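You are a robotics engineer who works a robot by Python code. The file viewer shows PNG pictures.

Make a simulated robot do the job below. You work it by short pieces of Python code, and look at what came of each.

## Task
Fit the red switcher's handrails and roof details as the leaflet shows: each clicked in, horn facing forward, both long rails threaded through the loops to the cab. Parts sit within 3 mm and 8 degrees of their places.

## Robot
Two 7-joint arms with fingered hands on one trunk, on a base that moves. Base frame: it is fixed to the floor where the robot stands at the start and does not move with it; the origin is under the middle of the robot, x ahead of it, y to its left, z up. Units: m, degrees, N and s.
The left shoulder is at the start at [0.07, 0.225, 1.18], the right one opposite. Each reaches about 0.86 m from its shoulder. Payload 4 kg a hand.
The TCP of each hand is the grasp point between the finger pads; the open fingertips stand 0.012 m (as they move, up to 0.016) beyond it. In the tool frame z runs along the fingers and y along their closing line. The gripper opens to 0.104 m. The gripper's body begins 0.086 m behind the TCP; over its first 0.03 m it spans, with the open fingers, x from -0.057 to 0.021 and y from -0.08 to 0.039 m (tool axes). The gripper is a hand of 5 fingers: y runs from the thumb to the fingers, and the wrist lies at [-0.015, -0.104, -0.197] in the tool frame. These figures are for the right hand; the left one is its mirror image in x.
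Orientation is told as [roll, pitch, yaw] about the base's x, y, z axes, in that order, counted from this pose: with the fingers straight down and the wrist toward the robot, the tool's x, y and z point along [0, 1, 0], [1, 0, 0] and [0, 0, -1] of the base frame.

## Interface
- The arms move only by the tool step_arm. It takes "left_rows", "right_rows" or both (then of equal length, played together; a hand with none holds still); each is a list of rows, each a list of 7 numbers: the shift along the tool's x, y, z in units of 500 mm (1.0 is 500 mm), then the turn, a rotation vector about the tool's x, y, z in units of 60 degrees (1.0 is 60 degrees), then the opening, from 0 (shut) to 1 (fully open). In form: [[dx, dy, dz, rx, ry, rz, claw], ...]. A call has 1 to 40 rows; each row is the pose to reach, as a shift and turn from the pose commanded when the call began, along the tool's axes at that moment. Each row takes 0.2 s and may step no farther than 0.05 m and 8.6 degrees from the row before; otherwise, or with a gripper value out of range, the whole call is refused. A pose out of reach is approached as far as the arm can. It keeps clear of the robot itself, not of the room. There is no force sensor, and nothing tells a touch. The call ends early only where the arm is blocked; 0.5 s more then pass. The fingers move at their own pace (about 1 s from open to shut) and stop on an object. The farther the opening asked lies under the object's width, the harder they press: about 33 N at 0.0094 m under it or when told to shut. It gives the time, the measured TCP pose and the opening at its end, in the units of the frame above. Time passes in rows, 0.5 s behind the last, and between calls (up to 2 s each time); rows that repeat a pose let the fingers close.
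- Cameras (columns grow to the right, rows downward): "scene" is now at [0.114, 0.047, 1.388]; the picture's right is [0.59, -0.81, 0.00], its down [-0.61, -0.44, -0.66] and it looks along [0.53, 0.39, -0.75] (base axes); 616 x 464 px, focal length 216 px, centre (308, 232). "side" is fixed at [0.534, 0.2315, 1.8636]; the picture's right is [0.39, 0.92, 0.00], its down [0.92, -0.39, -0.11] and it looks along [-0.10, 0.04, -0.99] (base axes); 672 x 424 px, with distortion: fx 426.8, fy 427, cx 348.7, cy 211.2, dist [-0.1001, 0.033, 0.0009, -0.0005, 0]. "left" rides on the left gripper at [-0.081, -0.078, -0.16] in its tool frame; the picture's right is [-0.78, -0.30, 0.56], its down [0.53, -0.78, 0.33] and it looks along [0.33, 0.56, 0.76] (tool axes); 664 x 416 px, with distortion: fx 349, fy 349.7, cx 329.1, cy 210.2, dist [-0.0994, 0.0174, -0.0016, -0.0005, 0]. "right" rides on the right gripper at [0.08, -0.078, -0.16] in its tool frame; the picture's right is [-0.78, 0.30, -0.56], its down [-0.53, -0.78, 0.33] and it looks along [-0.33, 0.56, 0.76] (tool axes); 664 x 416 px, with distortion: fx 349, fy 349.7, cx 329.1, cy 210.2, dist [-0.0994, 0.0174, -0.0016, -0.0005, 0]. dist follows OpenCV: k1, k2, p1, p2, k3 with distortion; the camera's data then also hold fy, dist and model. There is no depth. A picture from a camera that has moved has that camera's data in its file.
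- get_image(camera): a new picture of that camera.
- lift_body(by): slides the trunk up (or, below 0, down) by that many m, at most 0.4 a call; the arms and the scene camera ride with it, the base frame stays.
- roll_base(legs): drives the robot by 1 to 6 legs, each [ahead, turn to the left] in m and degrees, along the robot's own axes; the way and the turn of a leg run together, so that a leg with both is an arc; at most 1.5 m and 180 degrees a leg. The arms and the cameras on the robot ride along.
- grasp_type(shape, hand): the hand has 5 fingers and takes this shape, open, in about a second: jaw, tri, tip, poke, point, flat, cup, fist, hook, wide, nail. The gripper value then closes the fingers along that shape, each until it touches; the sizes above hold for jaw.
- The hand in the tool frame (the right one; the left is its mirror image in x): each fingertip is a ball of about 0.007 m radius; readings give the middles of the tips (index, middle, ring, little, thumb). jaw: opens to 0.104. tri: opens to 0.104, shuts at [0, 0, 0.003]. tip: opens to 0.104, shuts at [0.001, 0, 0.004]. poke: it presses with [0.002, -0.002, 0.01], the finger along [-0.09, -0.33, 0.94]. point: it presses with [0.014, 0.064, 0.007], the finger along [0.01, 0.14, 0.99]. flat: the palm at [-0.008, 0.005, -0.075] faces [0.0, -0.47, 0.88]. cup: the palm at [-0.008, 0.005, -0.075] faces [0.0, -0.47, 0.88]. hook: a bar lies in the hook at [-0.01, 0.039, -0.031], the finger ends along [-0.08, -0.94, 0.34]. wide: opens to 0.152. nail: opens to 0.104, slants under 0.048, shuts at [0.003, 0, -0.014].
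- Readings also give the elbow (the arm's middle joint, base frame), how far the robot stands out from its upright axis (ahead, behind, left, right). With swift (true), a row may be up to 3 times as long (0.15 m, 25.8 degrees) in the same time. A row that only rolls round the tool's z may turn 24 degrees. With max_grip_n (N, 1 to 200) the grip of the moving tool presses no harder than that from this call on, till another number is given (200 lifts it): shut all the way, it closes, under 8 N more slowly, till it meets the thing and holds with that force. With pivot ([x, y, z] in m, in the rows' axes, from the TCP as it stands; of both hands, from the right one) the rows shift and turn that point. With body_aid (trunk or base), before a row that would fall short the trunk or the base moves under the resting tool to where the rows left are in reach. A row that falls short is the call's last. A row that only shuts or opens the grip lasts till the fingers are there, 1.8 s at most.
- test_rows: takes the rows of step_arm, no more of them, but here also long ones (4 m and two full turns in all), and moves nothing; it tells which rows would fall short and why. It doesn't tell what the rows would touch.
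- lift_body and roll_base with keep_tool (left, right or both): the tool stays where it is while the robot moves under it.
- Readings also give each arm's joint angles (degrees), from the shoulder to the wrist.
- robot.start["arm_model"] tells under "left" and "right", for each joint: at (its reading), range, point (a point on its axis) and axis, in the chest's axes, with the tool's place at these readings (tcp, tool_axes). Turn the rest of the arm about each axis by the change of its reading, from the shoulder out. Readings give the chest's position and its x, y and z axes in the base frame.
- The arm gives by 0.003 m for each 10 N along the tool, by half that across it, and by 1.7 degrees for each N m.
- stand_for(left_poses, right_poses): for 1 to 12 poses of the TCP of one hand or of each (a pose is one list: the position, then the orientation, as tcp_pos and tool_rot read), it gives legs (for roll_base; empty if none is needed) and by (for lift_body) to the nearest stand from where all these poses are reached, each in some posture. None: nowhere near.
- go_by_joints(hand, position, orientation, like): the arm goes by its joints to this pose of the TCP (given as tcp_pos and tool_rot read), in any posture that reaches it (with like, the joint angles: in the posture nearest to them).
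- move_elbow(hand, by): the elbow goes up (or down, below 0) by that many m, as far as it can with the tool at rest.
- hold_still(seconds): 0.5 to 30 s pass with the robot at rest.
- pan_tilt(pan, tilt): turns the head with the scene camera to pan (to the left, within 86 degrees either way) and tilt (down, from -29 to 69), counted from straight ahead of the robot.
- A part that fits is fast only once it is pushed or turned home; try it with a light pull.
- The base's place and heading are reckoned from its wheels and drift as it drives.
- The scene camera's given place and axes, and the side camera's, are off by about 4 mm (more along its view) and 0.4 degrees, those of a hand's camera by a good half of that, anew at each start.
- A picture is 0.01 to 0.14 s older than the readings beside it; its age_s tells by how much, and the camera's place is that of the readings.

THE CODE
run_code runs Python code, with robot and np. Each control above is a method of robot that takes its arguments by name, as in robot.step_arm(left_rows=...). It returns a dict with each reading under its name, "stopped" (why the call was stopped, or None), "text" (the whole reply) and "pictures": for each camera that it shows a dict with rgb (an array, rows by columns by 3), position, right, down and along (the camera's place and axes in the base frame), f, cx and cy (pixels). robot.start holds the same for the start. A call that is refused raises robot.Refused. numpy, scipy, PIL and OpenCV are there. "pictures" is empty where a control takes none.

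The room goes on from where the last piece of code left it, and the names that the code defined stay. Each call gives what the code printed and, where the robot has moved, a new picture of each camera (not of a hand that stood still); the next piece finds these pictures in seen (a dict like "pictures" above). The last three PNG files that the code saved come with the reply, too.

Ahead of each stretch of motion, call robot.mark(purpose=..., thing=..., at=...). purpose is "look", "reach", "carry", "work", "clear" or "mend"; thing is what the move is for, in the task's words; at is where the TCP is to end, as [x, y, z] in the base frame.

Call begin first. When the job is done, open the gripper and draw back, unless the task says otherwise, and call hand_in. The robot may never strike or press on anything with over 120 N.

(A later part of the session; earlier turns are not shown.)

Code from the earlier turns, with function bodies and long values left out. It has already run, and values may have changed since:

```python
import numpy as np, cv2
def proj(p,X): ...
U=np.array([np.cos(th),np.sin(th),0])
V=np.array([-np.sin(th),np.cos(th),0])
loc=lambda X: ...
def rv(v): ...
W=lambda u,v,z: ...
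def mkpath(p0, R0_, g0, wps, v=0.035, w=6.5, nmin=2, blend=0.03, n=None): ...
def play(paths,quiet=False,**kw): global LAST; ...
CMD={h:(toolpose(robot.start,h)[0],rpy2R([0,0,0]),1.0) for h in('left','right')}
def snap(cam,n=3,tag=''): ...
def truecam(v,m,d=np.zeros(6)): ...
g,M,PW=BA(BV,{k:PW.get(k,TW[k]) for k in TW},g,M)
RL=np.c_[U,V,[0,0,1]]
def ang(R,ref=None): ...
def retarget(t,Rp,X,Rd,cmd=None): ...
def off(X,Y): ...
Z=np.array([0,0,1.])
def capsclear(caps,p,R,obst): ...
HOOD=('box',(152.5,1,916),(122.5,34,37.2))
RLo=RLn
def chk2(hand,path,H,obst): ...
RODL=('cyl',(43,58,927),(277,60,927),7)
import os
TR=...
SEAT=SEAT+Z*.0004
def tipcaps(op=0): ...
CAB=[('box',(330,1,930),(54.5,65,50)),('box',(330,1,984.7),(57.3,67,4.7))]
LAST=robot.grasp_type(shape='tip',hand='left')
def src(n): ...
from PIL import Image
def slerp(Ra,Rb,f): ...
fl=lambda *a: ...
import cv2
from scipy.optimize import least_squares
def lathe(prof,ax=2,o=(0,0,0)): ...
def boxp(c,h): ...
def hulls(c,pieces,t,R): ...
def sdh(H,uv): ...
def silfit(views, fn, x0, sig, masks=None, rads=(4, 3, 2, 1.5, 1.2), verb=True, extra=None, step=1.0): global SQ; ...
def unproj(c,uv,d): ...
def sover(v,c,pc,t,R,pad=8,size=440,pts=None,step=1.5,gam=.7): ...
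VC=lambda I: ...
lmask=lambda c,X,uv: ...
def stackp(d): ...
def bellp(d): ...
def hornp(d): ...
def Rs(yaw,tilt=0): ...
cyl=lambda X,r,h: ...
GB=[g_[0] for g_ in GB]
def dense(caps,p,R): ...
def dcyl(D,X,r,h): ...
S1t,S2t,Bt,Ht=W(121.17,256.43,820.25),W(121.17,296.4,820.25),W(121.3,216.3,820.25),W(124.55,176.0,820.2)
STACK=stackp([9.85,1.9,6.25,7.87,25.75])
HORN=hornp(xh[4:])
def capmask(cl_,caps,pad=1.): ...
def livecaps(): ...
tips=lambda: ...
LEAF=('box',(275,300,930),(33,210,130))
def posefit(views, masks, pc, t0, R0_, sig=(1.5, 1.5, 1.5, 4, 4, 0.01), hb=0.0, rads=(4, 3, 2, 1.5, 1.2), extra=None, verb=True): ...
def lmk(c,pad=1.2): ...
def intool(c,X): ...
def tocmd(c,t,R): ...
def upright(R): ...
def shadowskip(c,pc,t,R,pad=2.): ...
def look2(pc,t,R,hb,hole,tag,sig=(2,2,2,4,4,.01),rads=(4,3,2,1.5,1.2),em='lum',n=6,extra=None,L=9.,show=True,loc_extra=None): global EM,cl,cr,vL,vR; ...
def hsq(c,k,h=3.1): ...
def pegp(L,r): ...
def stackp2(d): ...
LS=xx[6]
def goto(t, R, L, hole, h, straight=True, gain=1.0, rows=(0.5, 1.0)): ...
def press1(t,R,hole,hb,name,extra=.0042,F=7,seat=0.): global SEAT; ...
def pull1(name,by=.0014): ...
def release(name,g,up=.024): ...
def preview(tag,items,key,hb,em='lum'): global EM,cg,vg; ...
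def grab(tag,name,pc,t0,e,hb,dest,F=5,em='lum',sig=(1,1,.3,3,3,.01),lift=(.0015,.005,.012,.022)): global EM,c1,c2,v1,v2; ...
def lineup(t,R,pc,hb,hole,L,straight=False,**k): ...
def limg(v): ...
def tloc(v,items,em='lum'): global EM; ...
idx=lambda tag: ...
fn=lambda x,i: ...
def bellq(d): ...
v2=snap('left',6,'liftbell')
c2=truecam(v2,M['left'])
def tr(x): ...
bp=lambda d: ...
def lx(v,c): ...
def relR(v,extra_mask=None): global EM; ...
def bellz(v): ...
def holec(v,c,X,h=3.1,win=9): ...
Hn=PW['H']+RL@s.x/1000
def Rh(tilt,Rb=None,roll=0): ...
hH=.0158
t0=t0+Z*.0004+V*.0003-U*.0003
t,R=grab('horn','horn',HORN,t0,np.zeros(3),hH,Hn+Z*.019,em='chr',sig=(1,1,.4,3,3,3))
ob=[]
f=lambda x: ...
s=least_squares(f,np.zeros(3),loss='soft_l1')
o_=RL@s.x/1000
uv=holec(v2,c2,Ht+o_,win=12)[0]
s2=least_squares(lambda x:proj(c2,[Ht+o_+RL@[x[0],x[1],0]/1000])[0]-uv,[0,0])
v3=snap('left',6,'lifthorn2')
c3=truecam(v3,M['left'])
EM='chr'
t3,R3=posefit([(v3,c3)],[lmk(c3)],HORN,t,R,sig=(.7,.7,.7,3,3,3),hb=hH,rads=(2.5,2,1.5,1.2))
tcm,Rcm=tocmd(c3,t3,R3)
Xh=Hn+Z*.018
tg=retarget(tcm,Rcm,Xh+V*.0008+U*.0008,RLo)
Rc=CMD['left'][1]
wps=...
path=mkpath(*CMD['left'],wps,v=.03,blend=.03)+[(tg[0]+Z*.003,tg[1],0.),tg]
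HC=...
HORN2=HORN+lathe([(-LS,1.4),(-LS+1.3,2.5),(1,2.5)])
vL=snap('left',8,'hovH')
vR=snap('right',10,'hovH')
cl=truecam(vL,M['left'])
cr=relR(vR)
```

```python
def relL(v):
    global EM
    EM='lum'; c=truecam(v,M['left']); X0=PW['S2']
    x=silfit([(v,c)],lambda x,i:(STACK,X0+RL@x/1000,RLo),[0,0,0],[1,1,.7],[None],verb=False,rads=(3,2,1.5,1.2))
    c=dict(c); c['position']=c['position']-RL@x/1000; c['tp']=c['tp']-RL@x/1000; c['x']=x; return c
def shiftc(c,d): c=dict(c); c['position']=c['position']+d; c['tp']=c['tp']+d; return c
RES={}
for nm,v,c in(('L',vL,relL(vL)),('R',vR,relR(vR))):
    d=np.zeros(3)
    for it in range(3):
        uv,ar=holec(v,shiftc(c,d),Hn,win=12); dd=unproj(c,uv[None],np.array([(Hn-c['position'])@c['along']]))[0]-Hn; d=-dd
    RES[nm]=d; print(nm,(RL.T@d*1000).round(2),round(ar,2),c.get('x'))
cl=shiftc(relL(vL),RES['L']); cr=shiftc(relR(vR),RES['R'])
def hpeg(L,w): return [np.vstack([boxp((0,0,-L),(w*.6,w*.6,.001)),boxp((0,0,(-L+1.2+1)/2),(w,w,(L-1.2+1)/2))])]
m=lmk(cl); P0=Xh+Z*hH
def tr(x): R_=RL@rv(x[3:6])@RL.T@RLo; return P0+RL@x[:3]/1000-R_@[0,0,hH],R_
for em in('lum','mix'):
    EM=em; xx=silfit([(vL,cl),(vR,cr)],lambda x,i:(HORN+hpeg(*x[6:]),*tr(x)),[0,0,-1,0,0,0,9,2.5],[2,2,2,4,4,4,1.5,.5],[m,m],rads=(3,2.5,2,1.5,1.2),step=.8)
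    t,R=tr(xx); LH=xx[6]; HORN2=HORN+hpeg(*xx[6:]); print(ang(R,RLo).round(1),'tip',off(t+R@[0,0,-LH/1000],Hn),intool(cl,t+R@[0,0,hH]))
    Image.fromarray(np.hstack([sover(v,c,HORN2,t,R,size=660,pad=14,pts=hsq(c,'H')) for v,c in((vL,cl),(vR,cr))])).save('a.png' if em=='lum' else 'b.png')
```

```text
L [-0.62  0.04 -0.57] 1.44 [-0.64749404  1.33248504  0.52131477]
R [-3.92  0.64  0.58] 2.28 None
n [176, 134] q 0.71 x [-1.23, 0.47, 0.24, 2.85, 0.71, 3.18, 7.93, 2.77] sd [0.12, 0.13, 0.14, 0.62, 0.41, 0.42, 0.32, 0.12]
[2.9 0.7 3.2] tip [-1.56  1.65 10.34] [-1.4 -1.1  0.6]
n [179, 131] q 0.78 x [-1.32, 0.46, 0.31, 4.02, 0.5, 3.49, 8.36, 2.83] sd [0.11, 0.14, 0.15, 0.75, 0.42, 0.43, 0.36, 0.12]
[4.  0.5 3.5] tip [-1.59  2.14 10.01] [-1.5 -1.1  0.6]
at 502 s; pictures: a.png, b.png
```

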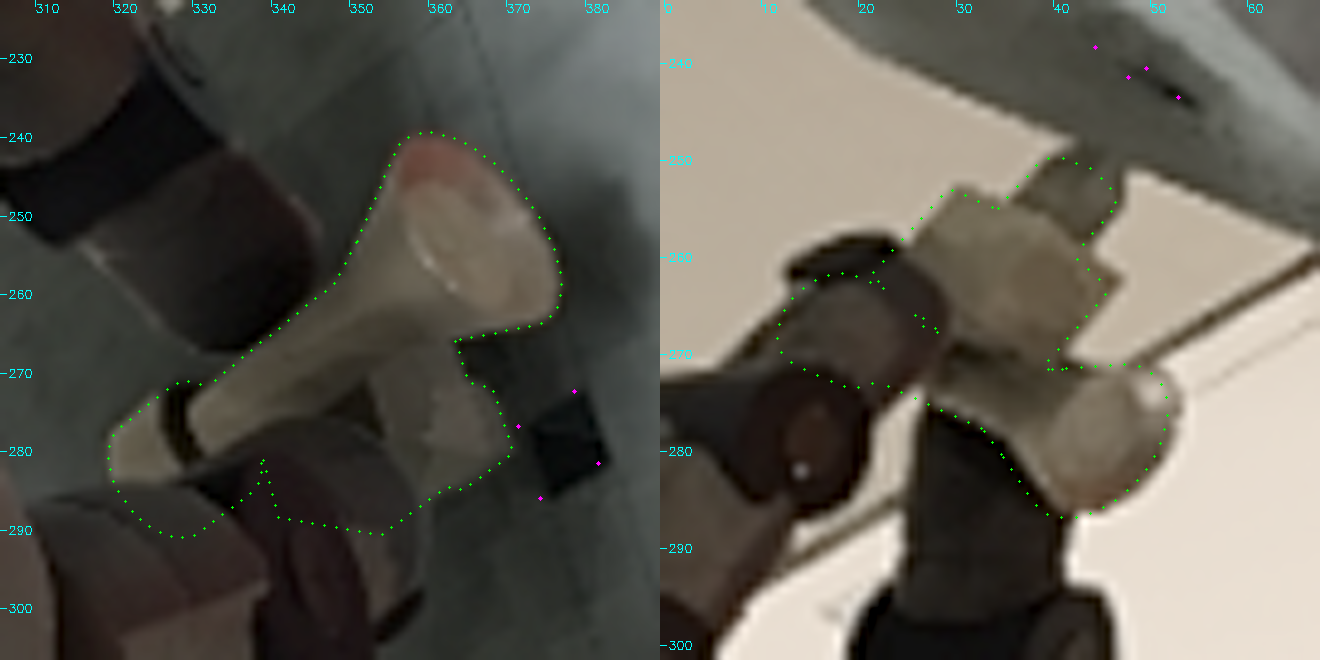

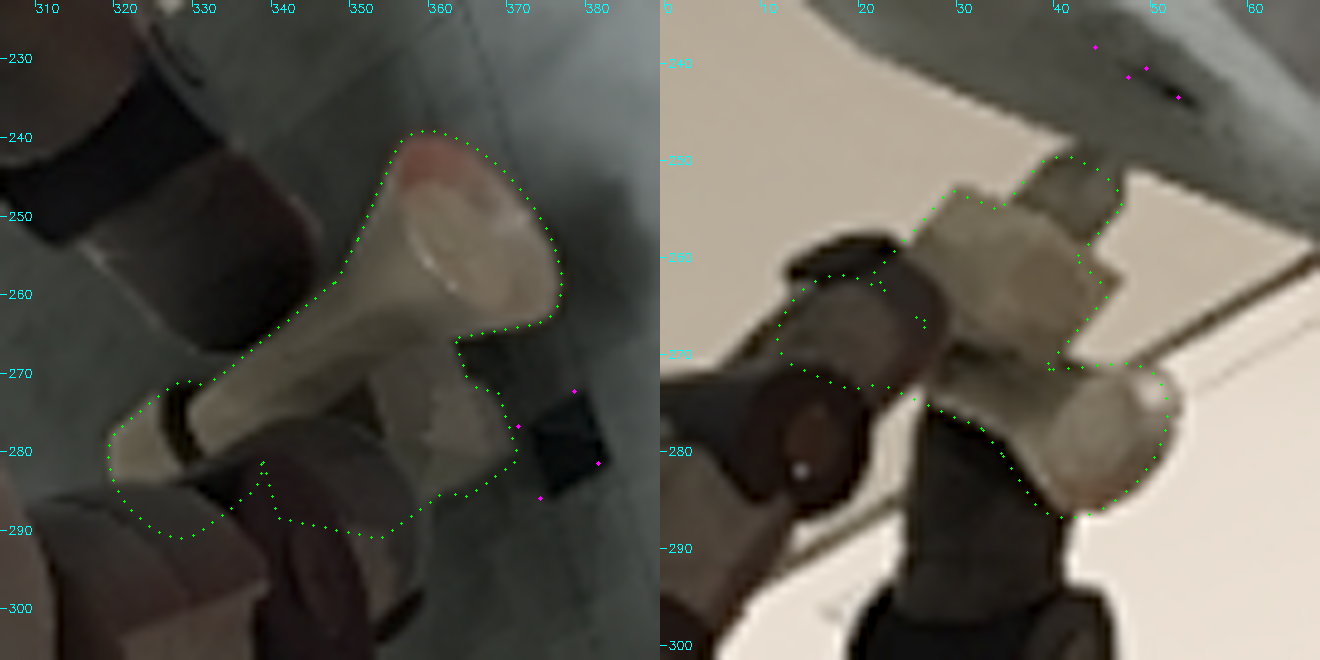

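```python
def holed(v,c,X,frac=.5,h=3.1,grow=2.,win=12):
    q=proj(c,[X])[0]; x0,y0=int(round(q[0]))-win,int(round(q[1]))-win; g=v['rgb'][y0:y0+2*win+1,x0:x0+2*win+1].astype(float).mean(-1); S=6
    g=cv2.resize(g.astype(np.float32),None,fx=S,fy=S,interpolation=cv2.INTER_CUBIC); yy,xx_=(np.mgrid[:g.shape[0],:g.shape[1]]+.5)/S-.5
    poly=proj(c,[X+RLo@[a*h/1000,b*h/1000,0] for a,b in((-1,-1),(1,-1),(1,1),(-1,1))])-[x0,y0]
    e=np.roll(poly,-1,0)-poly; n=np.c_[e[:,1],-e[:,0]]; n/=np.linalg.norm(n,axis=1)[:,None]; n*=np.sign(((poly-poly.mean(0))*n).sum())
    sd=((np.stack([xx_,yy],-1)[...,None,:]-poly)*n).sum(-1).max(-1); near=(sd<grow)&(np.hypot(xx_-win,yy-win)<9)
    lo=np.percentile(g[near],3); bg=np.percentile(g[(sd>grow)&(sd<grow+1.5)&(np.hypot(xx_-win,yy-win)<10)],20); w=(g<lo+frac*(bg-lo))&near
    return np.array([xx_[w].mean(),yy[w].mean()])+[x0,y0],w.sum()/S/S/cv2.contourArea(poly.astype(np.float32))
for nm,v,c in(('L',vL,relL(vL)),('R',vR,relR(vR))):
    d=np.zeros(3)
    for it in range(3):
        uv,ar=holed(v,shiftc(c,d),Hn); d=-(unproj(c,uv[None],np.array([(Hn-c['position'])@c['along']]))[0]-Hn)
    RES[nm]=d; print(nm,uv.round(2),(RL.T@d*1000).round(2),round(ar,2))
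cl=shiftc(relL(vL),RES['L']); cr=shiftc(relR(vR),RES['R']); m=lmk(cl)
for em in('lum','mix'):
    EM=em; xx=silfit([(vL,cl),(vR,cr)],lambda x,i:(HORN+hpeg(*x[6:]),*tr(x)),[0,0,-1,0,0,0,9,2.5],[2,2,2,4,4,4,1.5,.5],[m,m],rads=(3,2.5,2,1.5,1.2),step=.8)
    t,R=tr(xx); LH=xx[6]; HORN2=HORN+hpeg(*xx[6:]); print(ang(R,RLo).round(1),'tip',off(t+R@[0,0,-LH/1000],Hn),intool(cl,t+R@[0,0,hH]))
    Image.fromarray(np.hstack([sover(v,c,HORN2,t,R,size=660,pad=14,pts=hsq(c,'H')) for v,c in((vL,cl),(vR,cr))])).save('a.png' if em=='lum' else 'b.png')
```

```text
L [377.55 279.33] [-0.26 -0.14 -0.1 ] 1.03
R [ 51.53 242.62] [-0.96  0.39  0.49] 1.15
n [177, 133] q 0.87 x [0.26, -0.45, -0.43, 2.21, 0.34, 3.23, 8.34, 2.84] sd [0.1, 0.12, 0.13, 0.53, 0.37, 0.4, 0.29, 0.09]
[2.2 0.3 3.2] tip [0.09 0.48 9.25] [-0.7 -0.4  2. ]
n [180, 134] q 0.89 x [0.13, -0.49, -0.39, 2.15, 0.12, 3.47, 8.4, 2.85] sd [0.1, 0.13, 0.13, 0.62, 0.39, 0.41, 0.32, 0.1]
[2.1 0.1 3.5] tip [0.06 0.42 9.23] [-0.8 -0.4  2. ]
at 502 s; pictures: a.png, b.png
```

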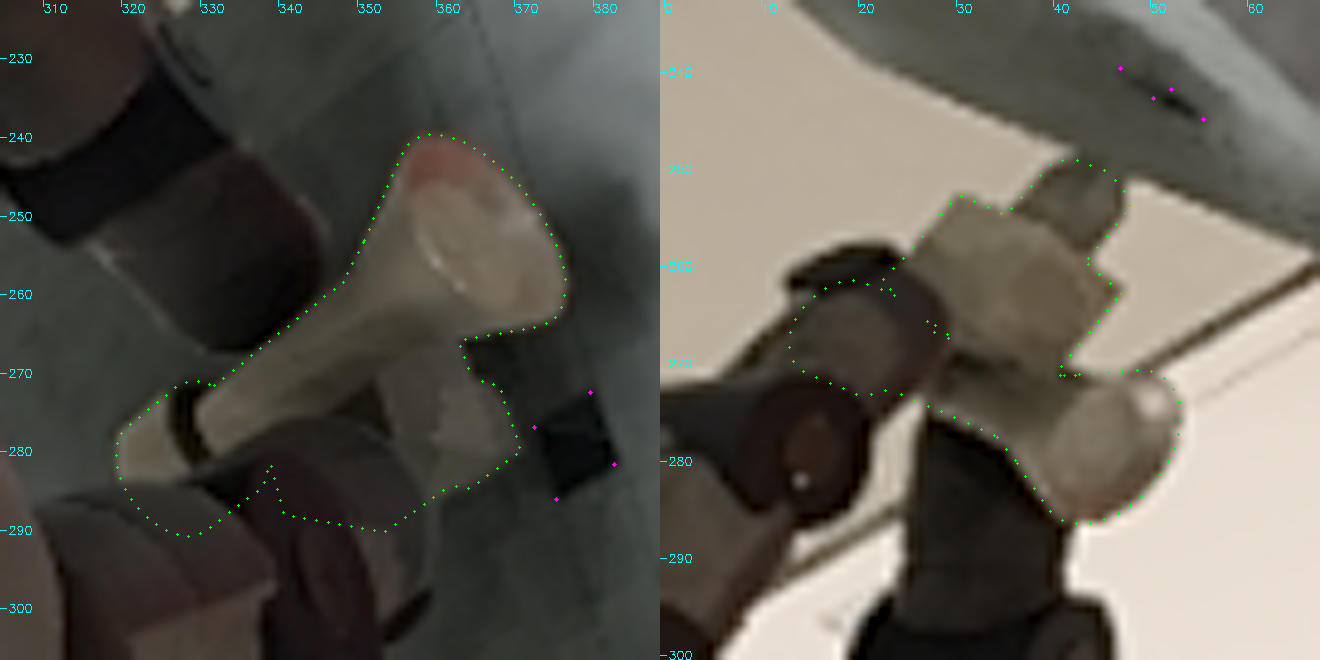

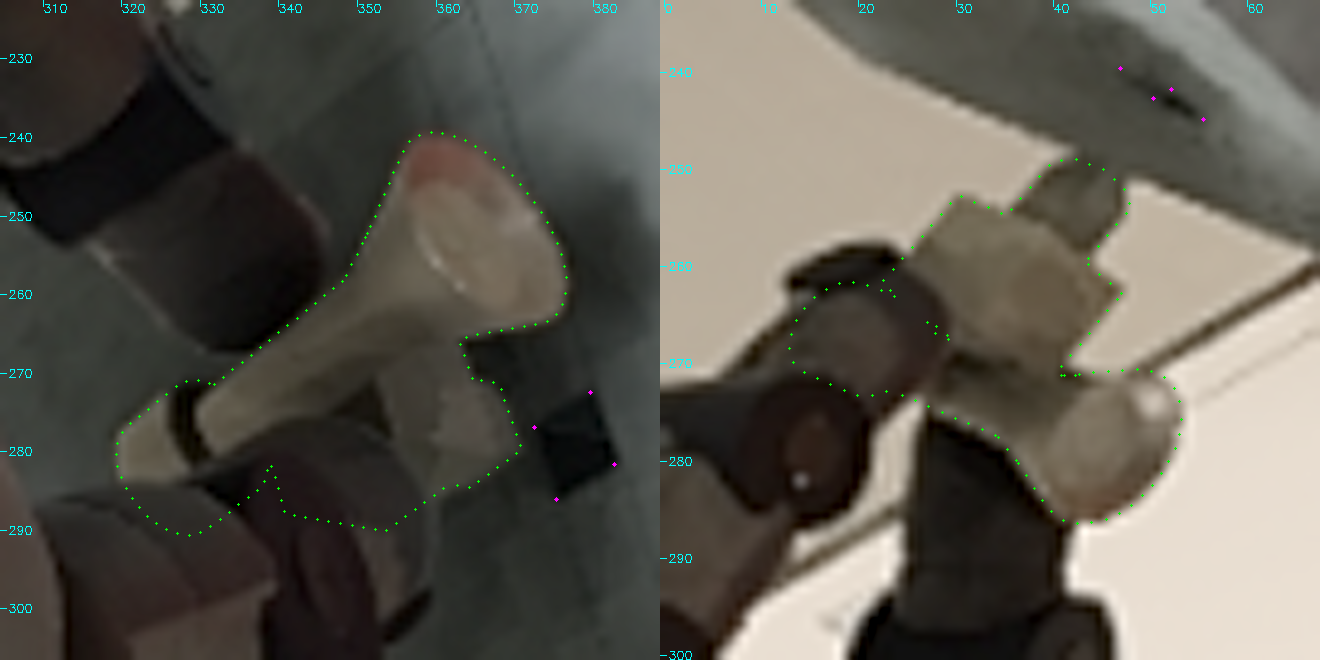

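```python
def lookH(t,R,tag,pc=None,sig=(1.5,1.5,2,3,3,3),rads=(2.5,2,1.5,1.2)):
    global vL,vR,cl,cr,EM
    pc=HORN2 if pc is None else pc
    vL=snap('left',8,tag); vR=snap('right',10,tag); cl=shiftc(relL(vL),RES['L']); cr=shiftc(relR(vR),RES['R']); m0=lmk(cl); EM='mix'
    def m(c,X,uv):
        # leave out what is under the roof
        H_=hulls(c,[boxp((0,0,-6),(7,7,6))],Hn,RLo); Hb=hulls(c,HORN,t,R)
        return m0(c,X,uv)|((sdh(H_,uv)[0]<0)&(sdh(Hb,uv).min(0)>1.5)&((t-Hn)[2]<.008))
    t,R=posefit([(vL,cl),(vR,cr)],[m,m],pc,t,R,sig=sig,hb=hH,rads=rads)
    print('  angles',ang(R,RLo).round(1),'in tool',intool(cl,t+R@[0,0,hH]),'base',off(t,Hn),'tip',off(t+R@[0,0,-LH/1000],Hn),'true-cmd',off(cl['tp'],CMD['left'][0]),tips())
    Image.fromarray(np.hstack([sover(v,c,pc,t,R,size=660,pad=14,pts=hsq(c,'H')) for v,c in((vL,cl),(vR,cr))])).save('a.png'); return t,R
X=Hn+Z*(LH/1000+.0022); tg=retarget(t,R,X,RLo); p=CMD['left'][0]
play({'left':[(tg[0]+Z*.0035,tg[1],0.),(tg[0]+Z*.001,tg[1],0.),tg]},quiet=True)
t,R=lookH(X,RLo,'alH')
```

```text
n [143, 104] q 0.85 x [-0.81, -0.95, 0.07, 1.39, 0.4, -0.59] sd [0.1, 0.14, 0.14, 0.66, 0.39, 0.47]
  angles [ 1.4  0.4 -0.6] in tool [-0.5  0.   2.6] base [-0.92 -0.56 10.68] tip [-0.97 -0.36  2.28] true-cmd [-0.94 -1.86 -0.97] [[-1.3, 10.1, 5.1], [-0.7, -11.9, 2.6]]
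at 502 s; pictures: scene, left, side, a.png
```

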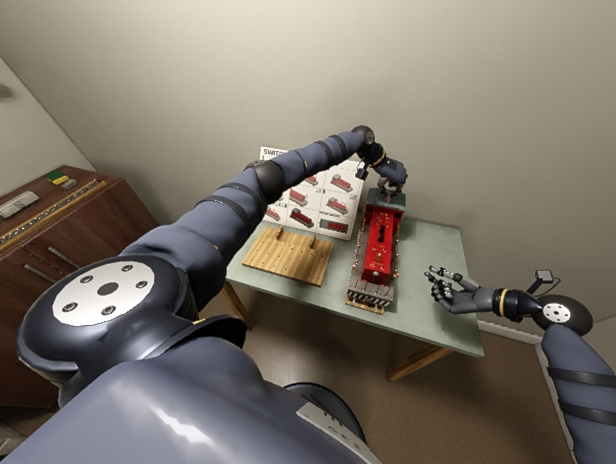

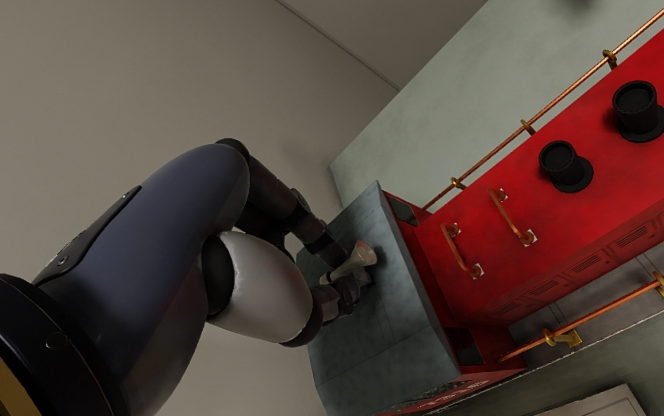

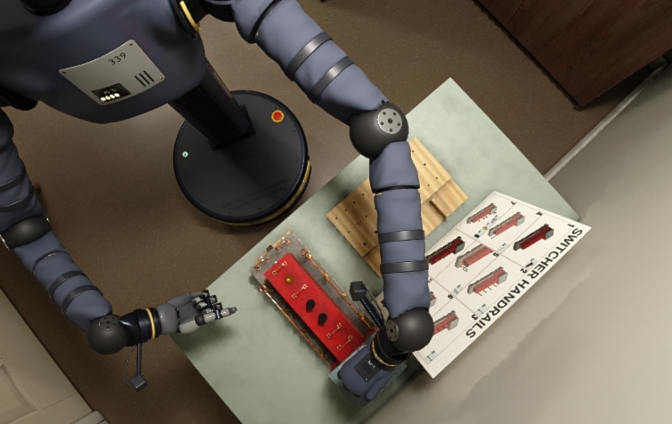

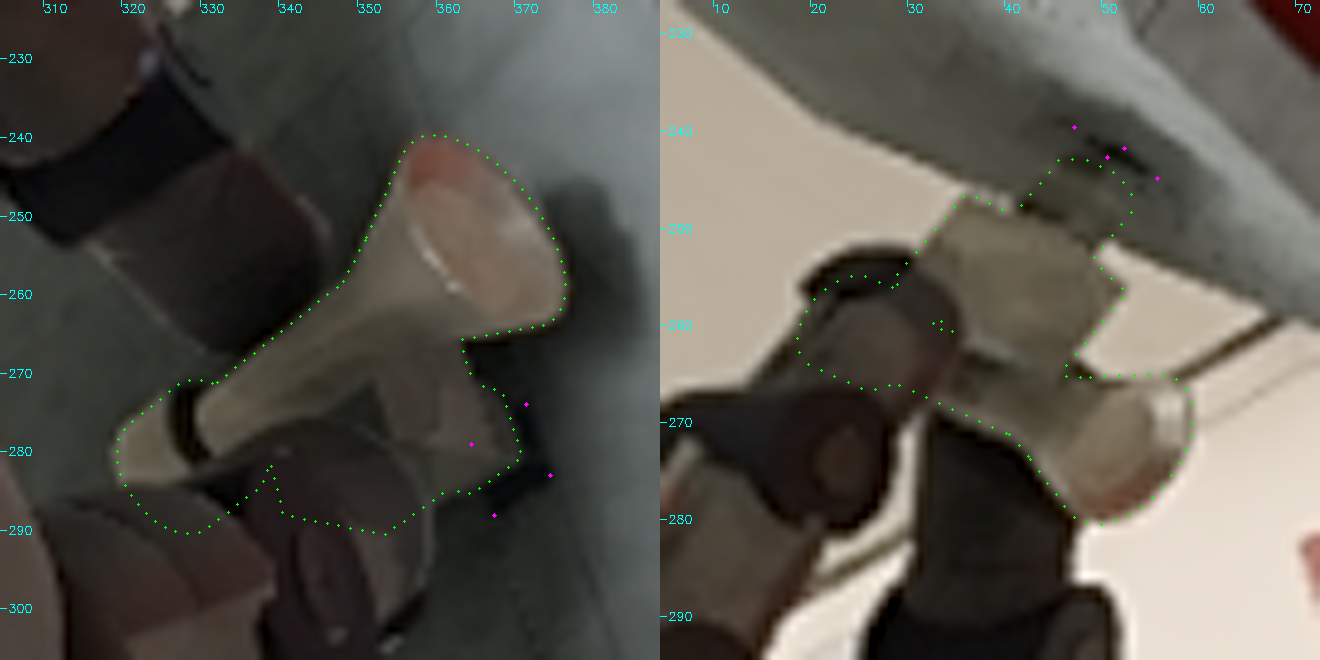

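```python
X,Rd=goto(t,R,LH,'H',.0017,straight=False,gain=.9,rows=(1.,)); t,R=lookH(X,Rd,'al2H')
e=off(t+R@[0,0,-LH/1000],Hn)
if np.abs(e[:2]).max()<.55:
    os.replace('a.png','b.png'); X,Rd=goto(t,R,LH,'H',-.0025,straight=False,gain=.7 if np.abs(e[:2]).max()>.25 else 0,rows=(.15,.55,1.)); t,R=lookH(X,Rd,'inH')
```

```text
n [143, 104] q 0.87 x [-0.1, 0.99, 0.01, -0.24, 0.13, -0.09] sd [0.11, 0.14, 0.14, 0.7, 0.38, 0.45]
  angles [ 1.2  0.5 -0.7] in tool [-0.6 -0.2  2.2] base [-0.17  0.69 10.1 ] tip [-0.25  0.86  1.7 ] true-cmd [-0.8  -1.09 -1.31] [[-1.3, 10.1, 5.1], [-0.7, -11.9, 2.6]]
at 503 s; pictures: scene, side, a.png
```

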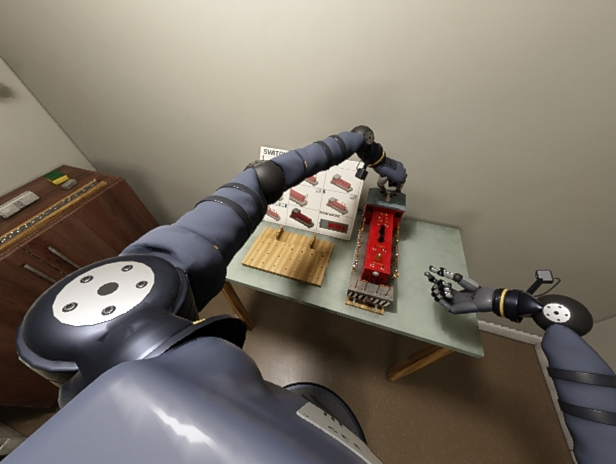

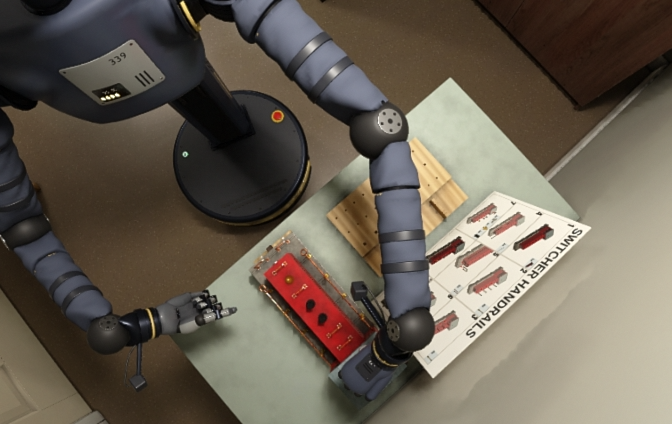

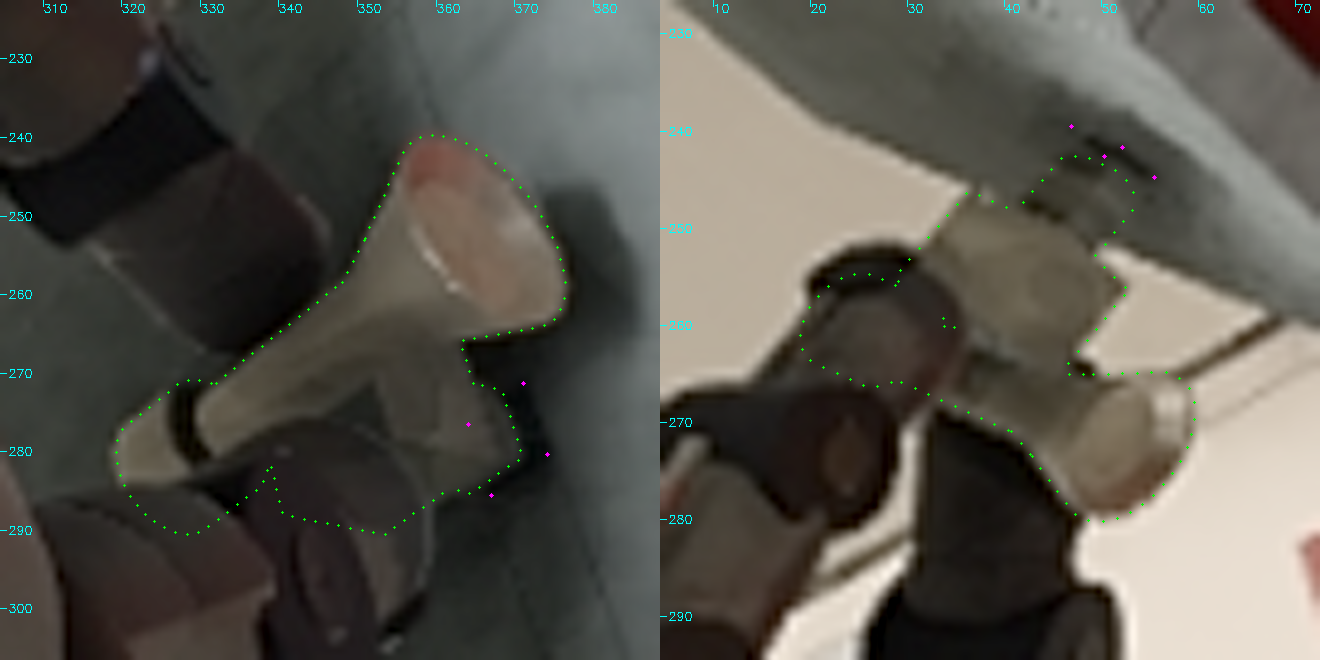

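```python
p,Rc,_=CMD['left']; e2=-V*.00048+U*.0001; dz=-.0039
play({'left':[(p+e2+Z*dz*f,Rc,0.) for f in(.12,.55,1.)]},quiet=True)
t,R=lookH(t+e2+Z*dz,R,'inH')
```

```text
n [132, 88] q 0.87 x [-0.05, -0.56, 0.8, 0.2, -0.7, 0.51] sd [0.12, 0.17, 0.18, 0.85, 0.53, 0.52]
  angles [ 1.3 -0.2 -0.2] in tool [-0.4 -0.2  2.1] base [ 0.07 -0.3   7.  ] tip [ 0.1  -0.1  -1.39] true-cmd [-0.99 -1.72 -0.65] [[-1.3, 10.1, 5.1], [-0.7, -11.9, 2.6]]
at 504 s; pictures: scene, left, side, a.png
```

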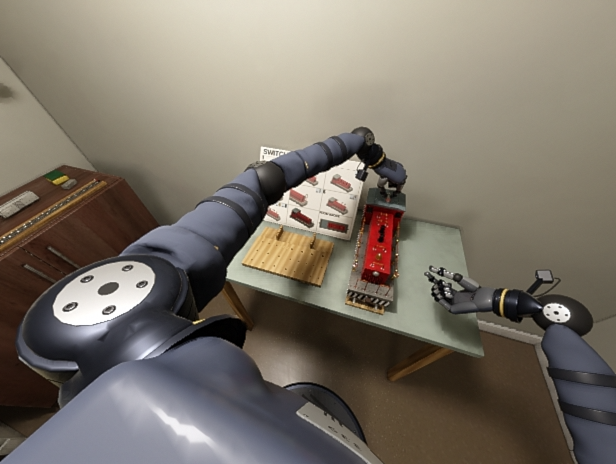

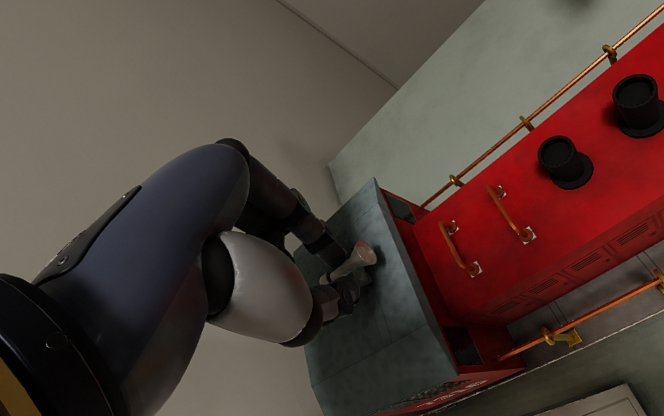

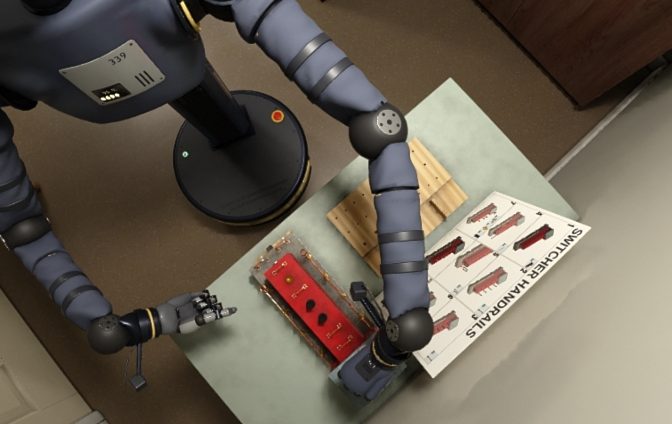

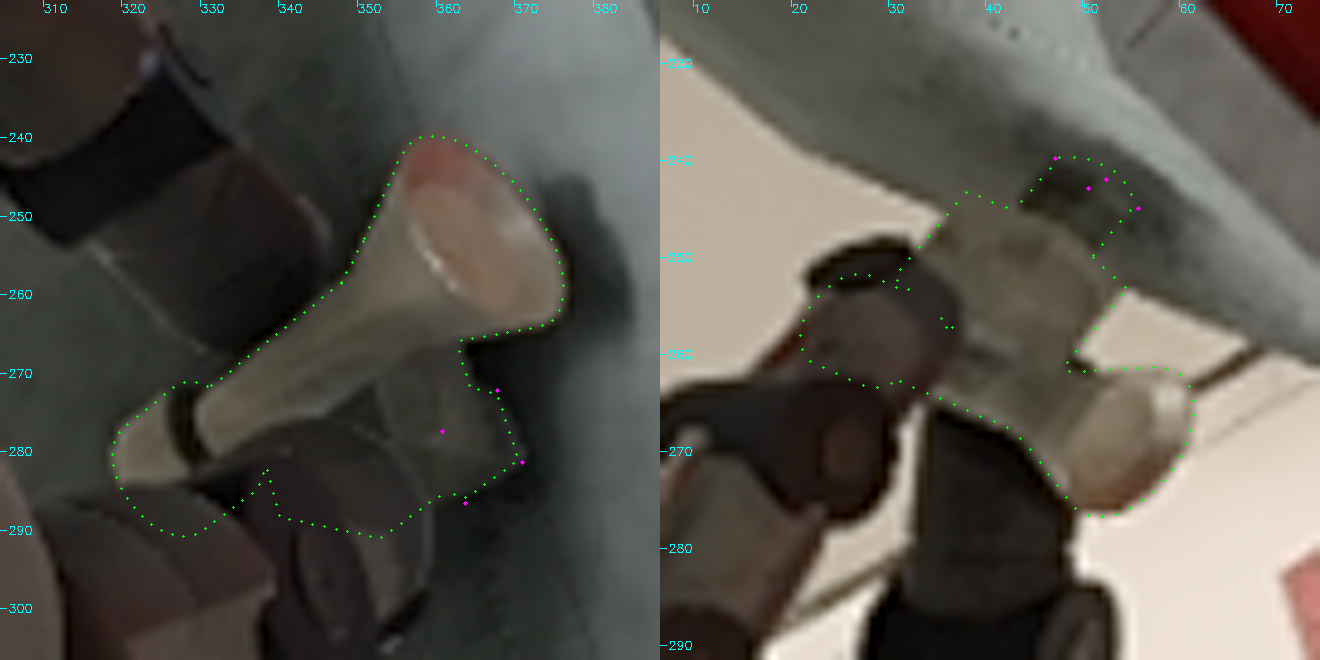

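```python
p,Rc,_=CMD['left']; play({'left':[(p-Z*.0015,Rc,0.),(p-Z*.003,Rc,0.)]},quiet=True)
t,R=lookH(t-Z*.0025,R,'in2H',rads=(3,2.5,2,1.5,1.2))
```

```text
n [94, 97] q 0.87 x [0.36, 1.12, 0.09, -2.53, 2.03, -3.96] sd [0.11, 0.18, 0.17, 1.22, 0.57, 0.64]
  angles [-1.2  1.8 -4.1] in tool [ 0.  -1.2  1.7] base [-0.13  0.14  4.6 ] tip [-0.4  -0.03 -3.79] true-cmd [-0.94 -1.62 -0.49] [[-1.1, 8.7, 3.7], [0.1, -12.8, 2.9]]
at 505 s; pictures: scene, side, a.png
```

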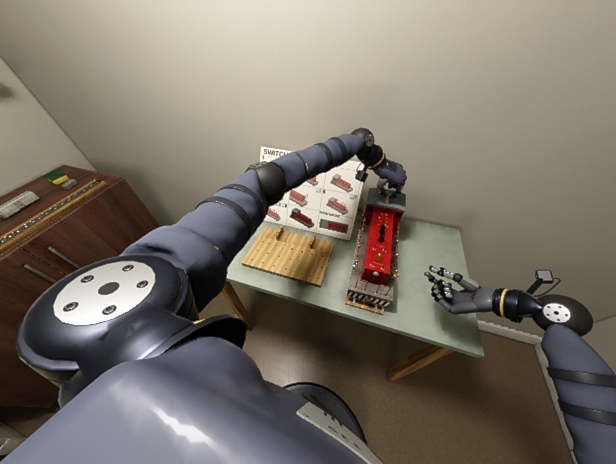

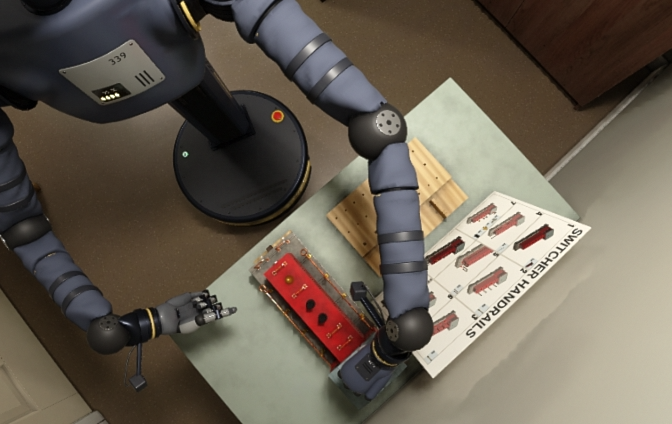

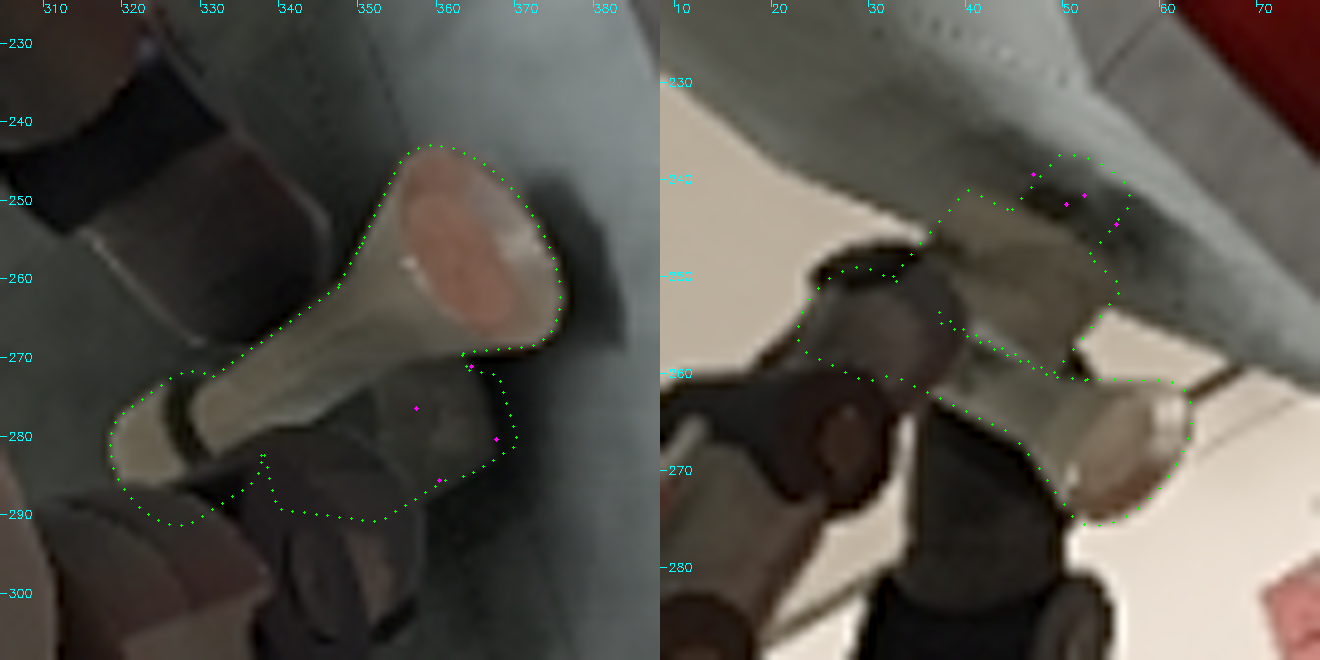

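```python
Rd=slerp(R,RLo,.85); X=Hn+Z*.0028; tg=retarget(t,R,X,Rd); p,Rc,_=CMD['left']
play({'left':[((p+tg[0])/2,slerp(Rc,tg[1],.5),0.),tg]},quiet=True)
t,R=lookH(X,Rd,'in3H',pc=HORN,rads=(3,2.5,2,1.5,1.2))
```

```text
n [121, 88] q 0.83 x [-0.47, -0.29, -0.98, 1.7, -0.24, -0.52] sd [0.12, 0.15, 0.15, 1.49, 0.51, 0.5]
  angles [ 1.5  0.  -1.1] in tool [-0.1 -0.9  1.7] base [-0.4   0.18  1.83] tip [-0.4   0.4  -6.57] true-cmd [-1.22 -1.67 -1.47] [[-1.3, 9.8, 4.0], [0.1, -12.8, 2.9]]
at 505 s; pictures: scene, right, left, side, a.png
```

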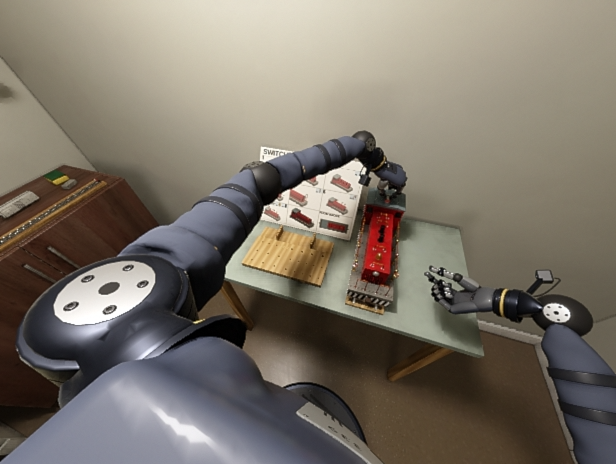

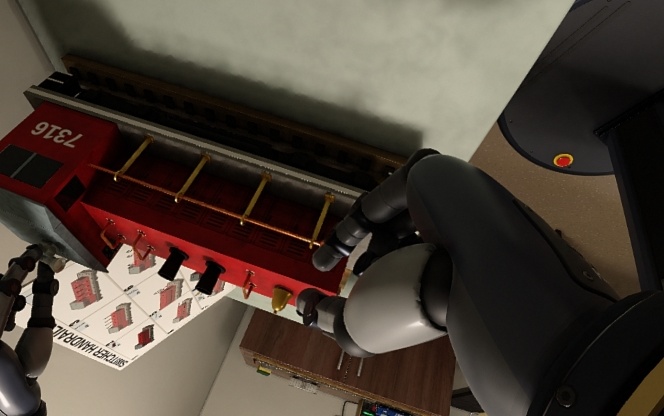

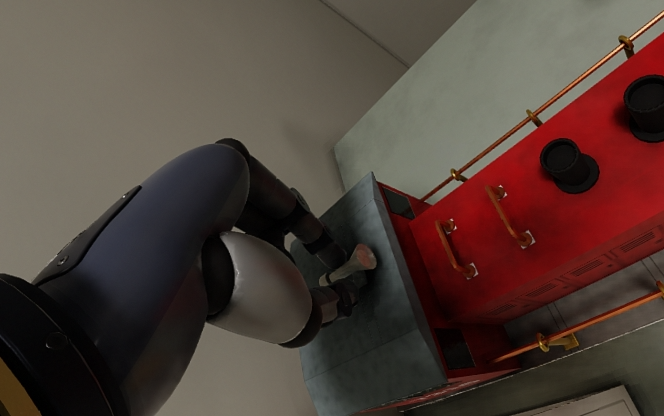

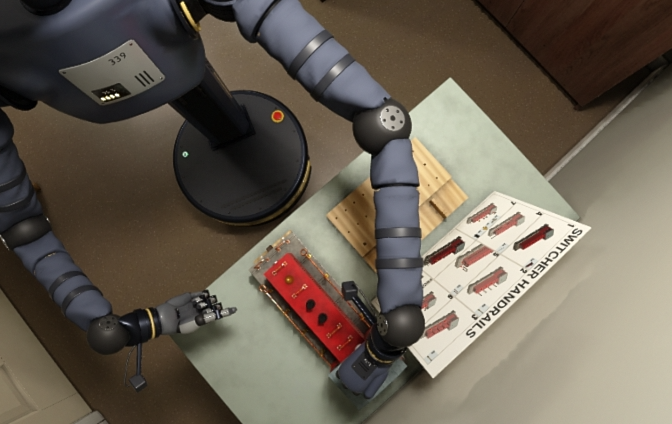

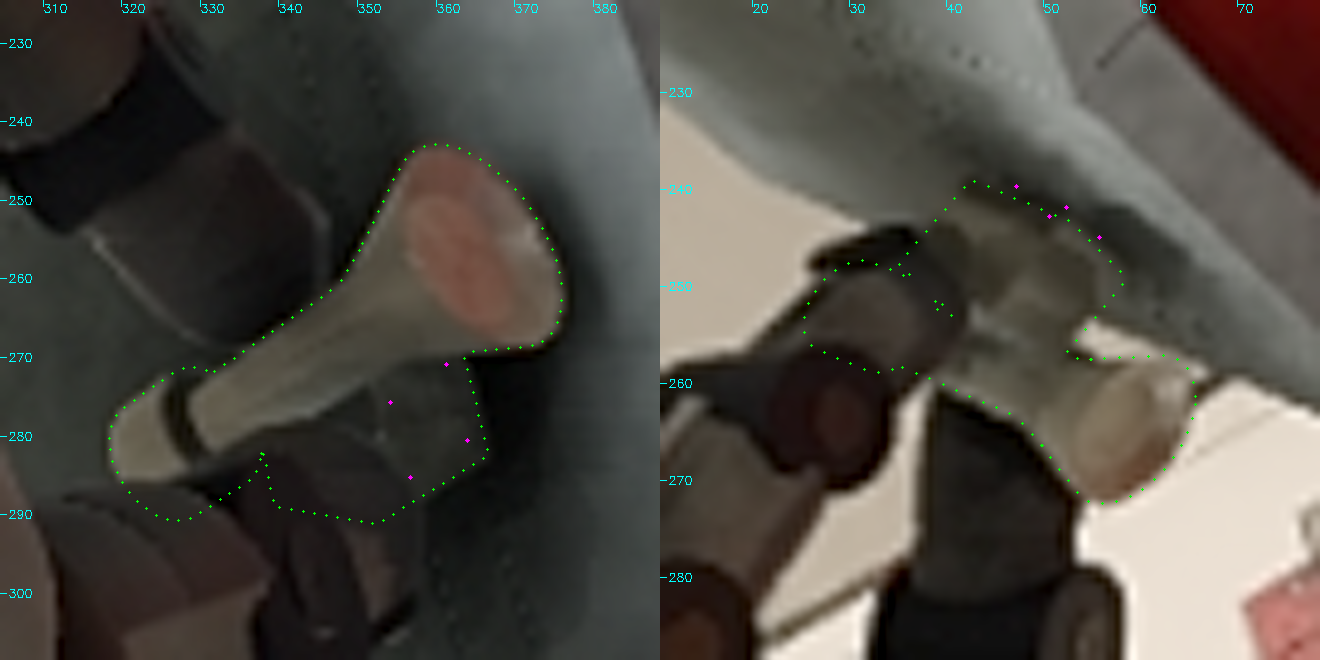

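```python
press1(t,R,'H',hH,'horn',extra=.0044,F=6.5)
t,R=lookH(Hn+Z*.0003,RLo,'prH',pc=HORN,rads=(3,2.5,2,1.5,1.2))
```

```text
n [132, 89] q 0.85 x [-0.56, -0.04, 0.21, 2.21, 0.46, -0.28] sd [0.12, 0.15, 0.15, 1.41, 0.47, 0.49]
  angles [ 2.2  0.4 -0.3] in tool [-0.  -0.8  0.8] base [-0.68  0.57  0.52] tip [-0.75  0.89 -7.87] true-cmd [-1.46 -1.54  2.5 ] [[-1.3, 9.8, 4.0], [0.4, -11.9, 3.1]]
at 507 s; pictures: scene, right, side, a.png
```

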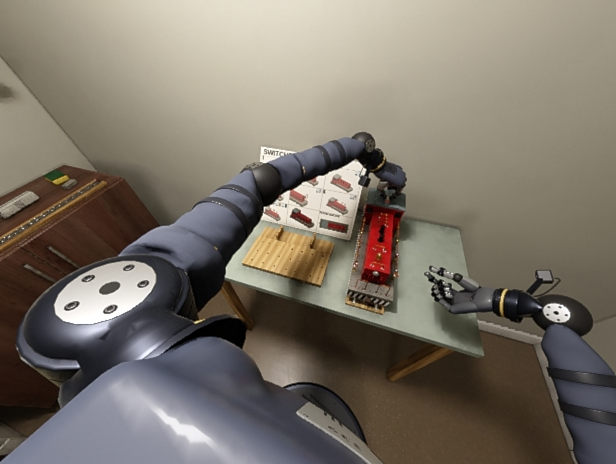

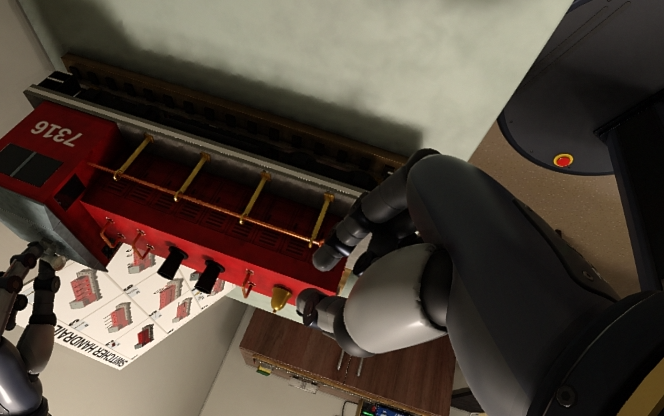

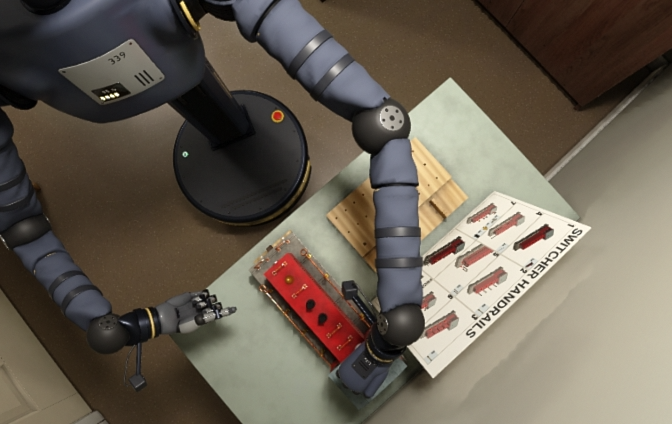

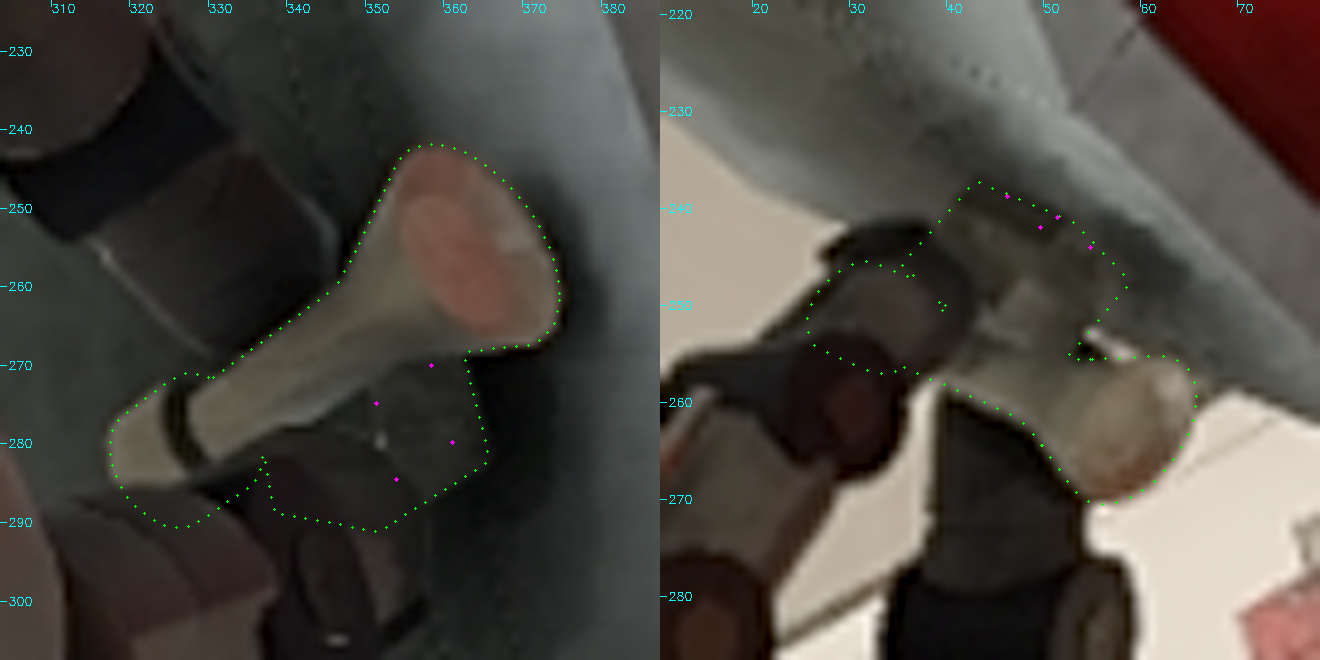

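```python
SEAT=SEAT+Z*.0003; pull1('horn',.0017)
t,R=lookH(Hn+Z*.001,RLo,'plH',pc=HORN,rads=(3,2.5,2,1.5,1.2))
```

```text
n [125, 93] q 0.86 x [-0.79, -0.1, -0.34, 2.56, 0.57, -0.69] sd [0.12, 0.16, 0.16, 1.45, 0.51, 0.53]
  angles [ 2.6  0.6 -0.7] in tool [-0.6 -0.9  1.8] base [-0.94  0.6   0.68] tip [-1.02  0.98 -7.71] true-cmd [-1.36 -1.55 -2.65] [[-1.3, 9.8, 4.0], [0.4, -11.9, 3.1]]
at 507 s; pictures: scene, right, side, a.png
```

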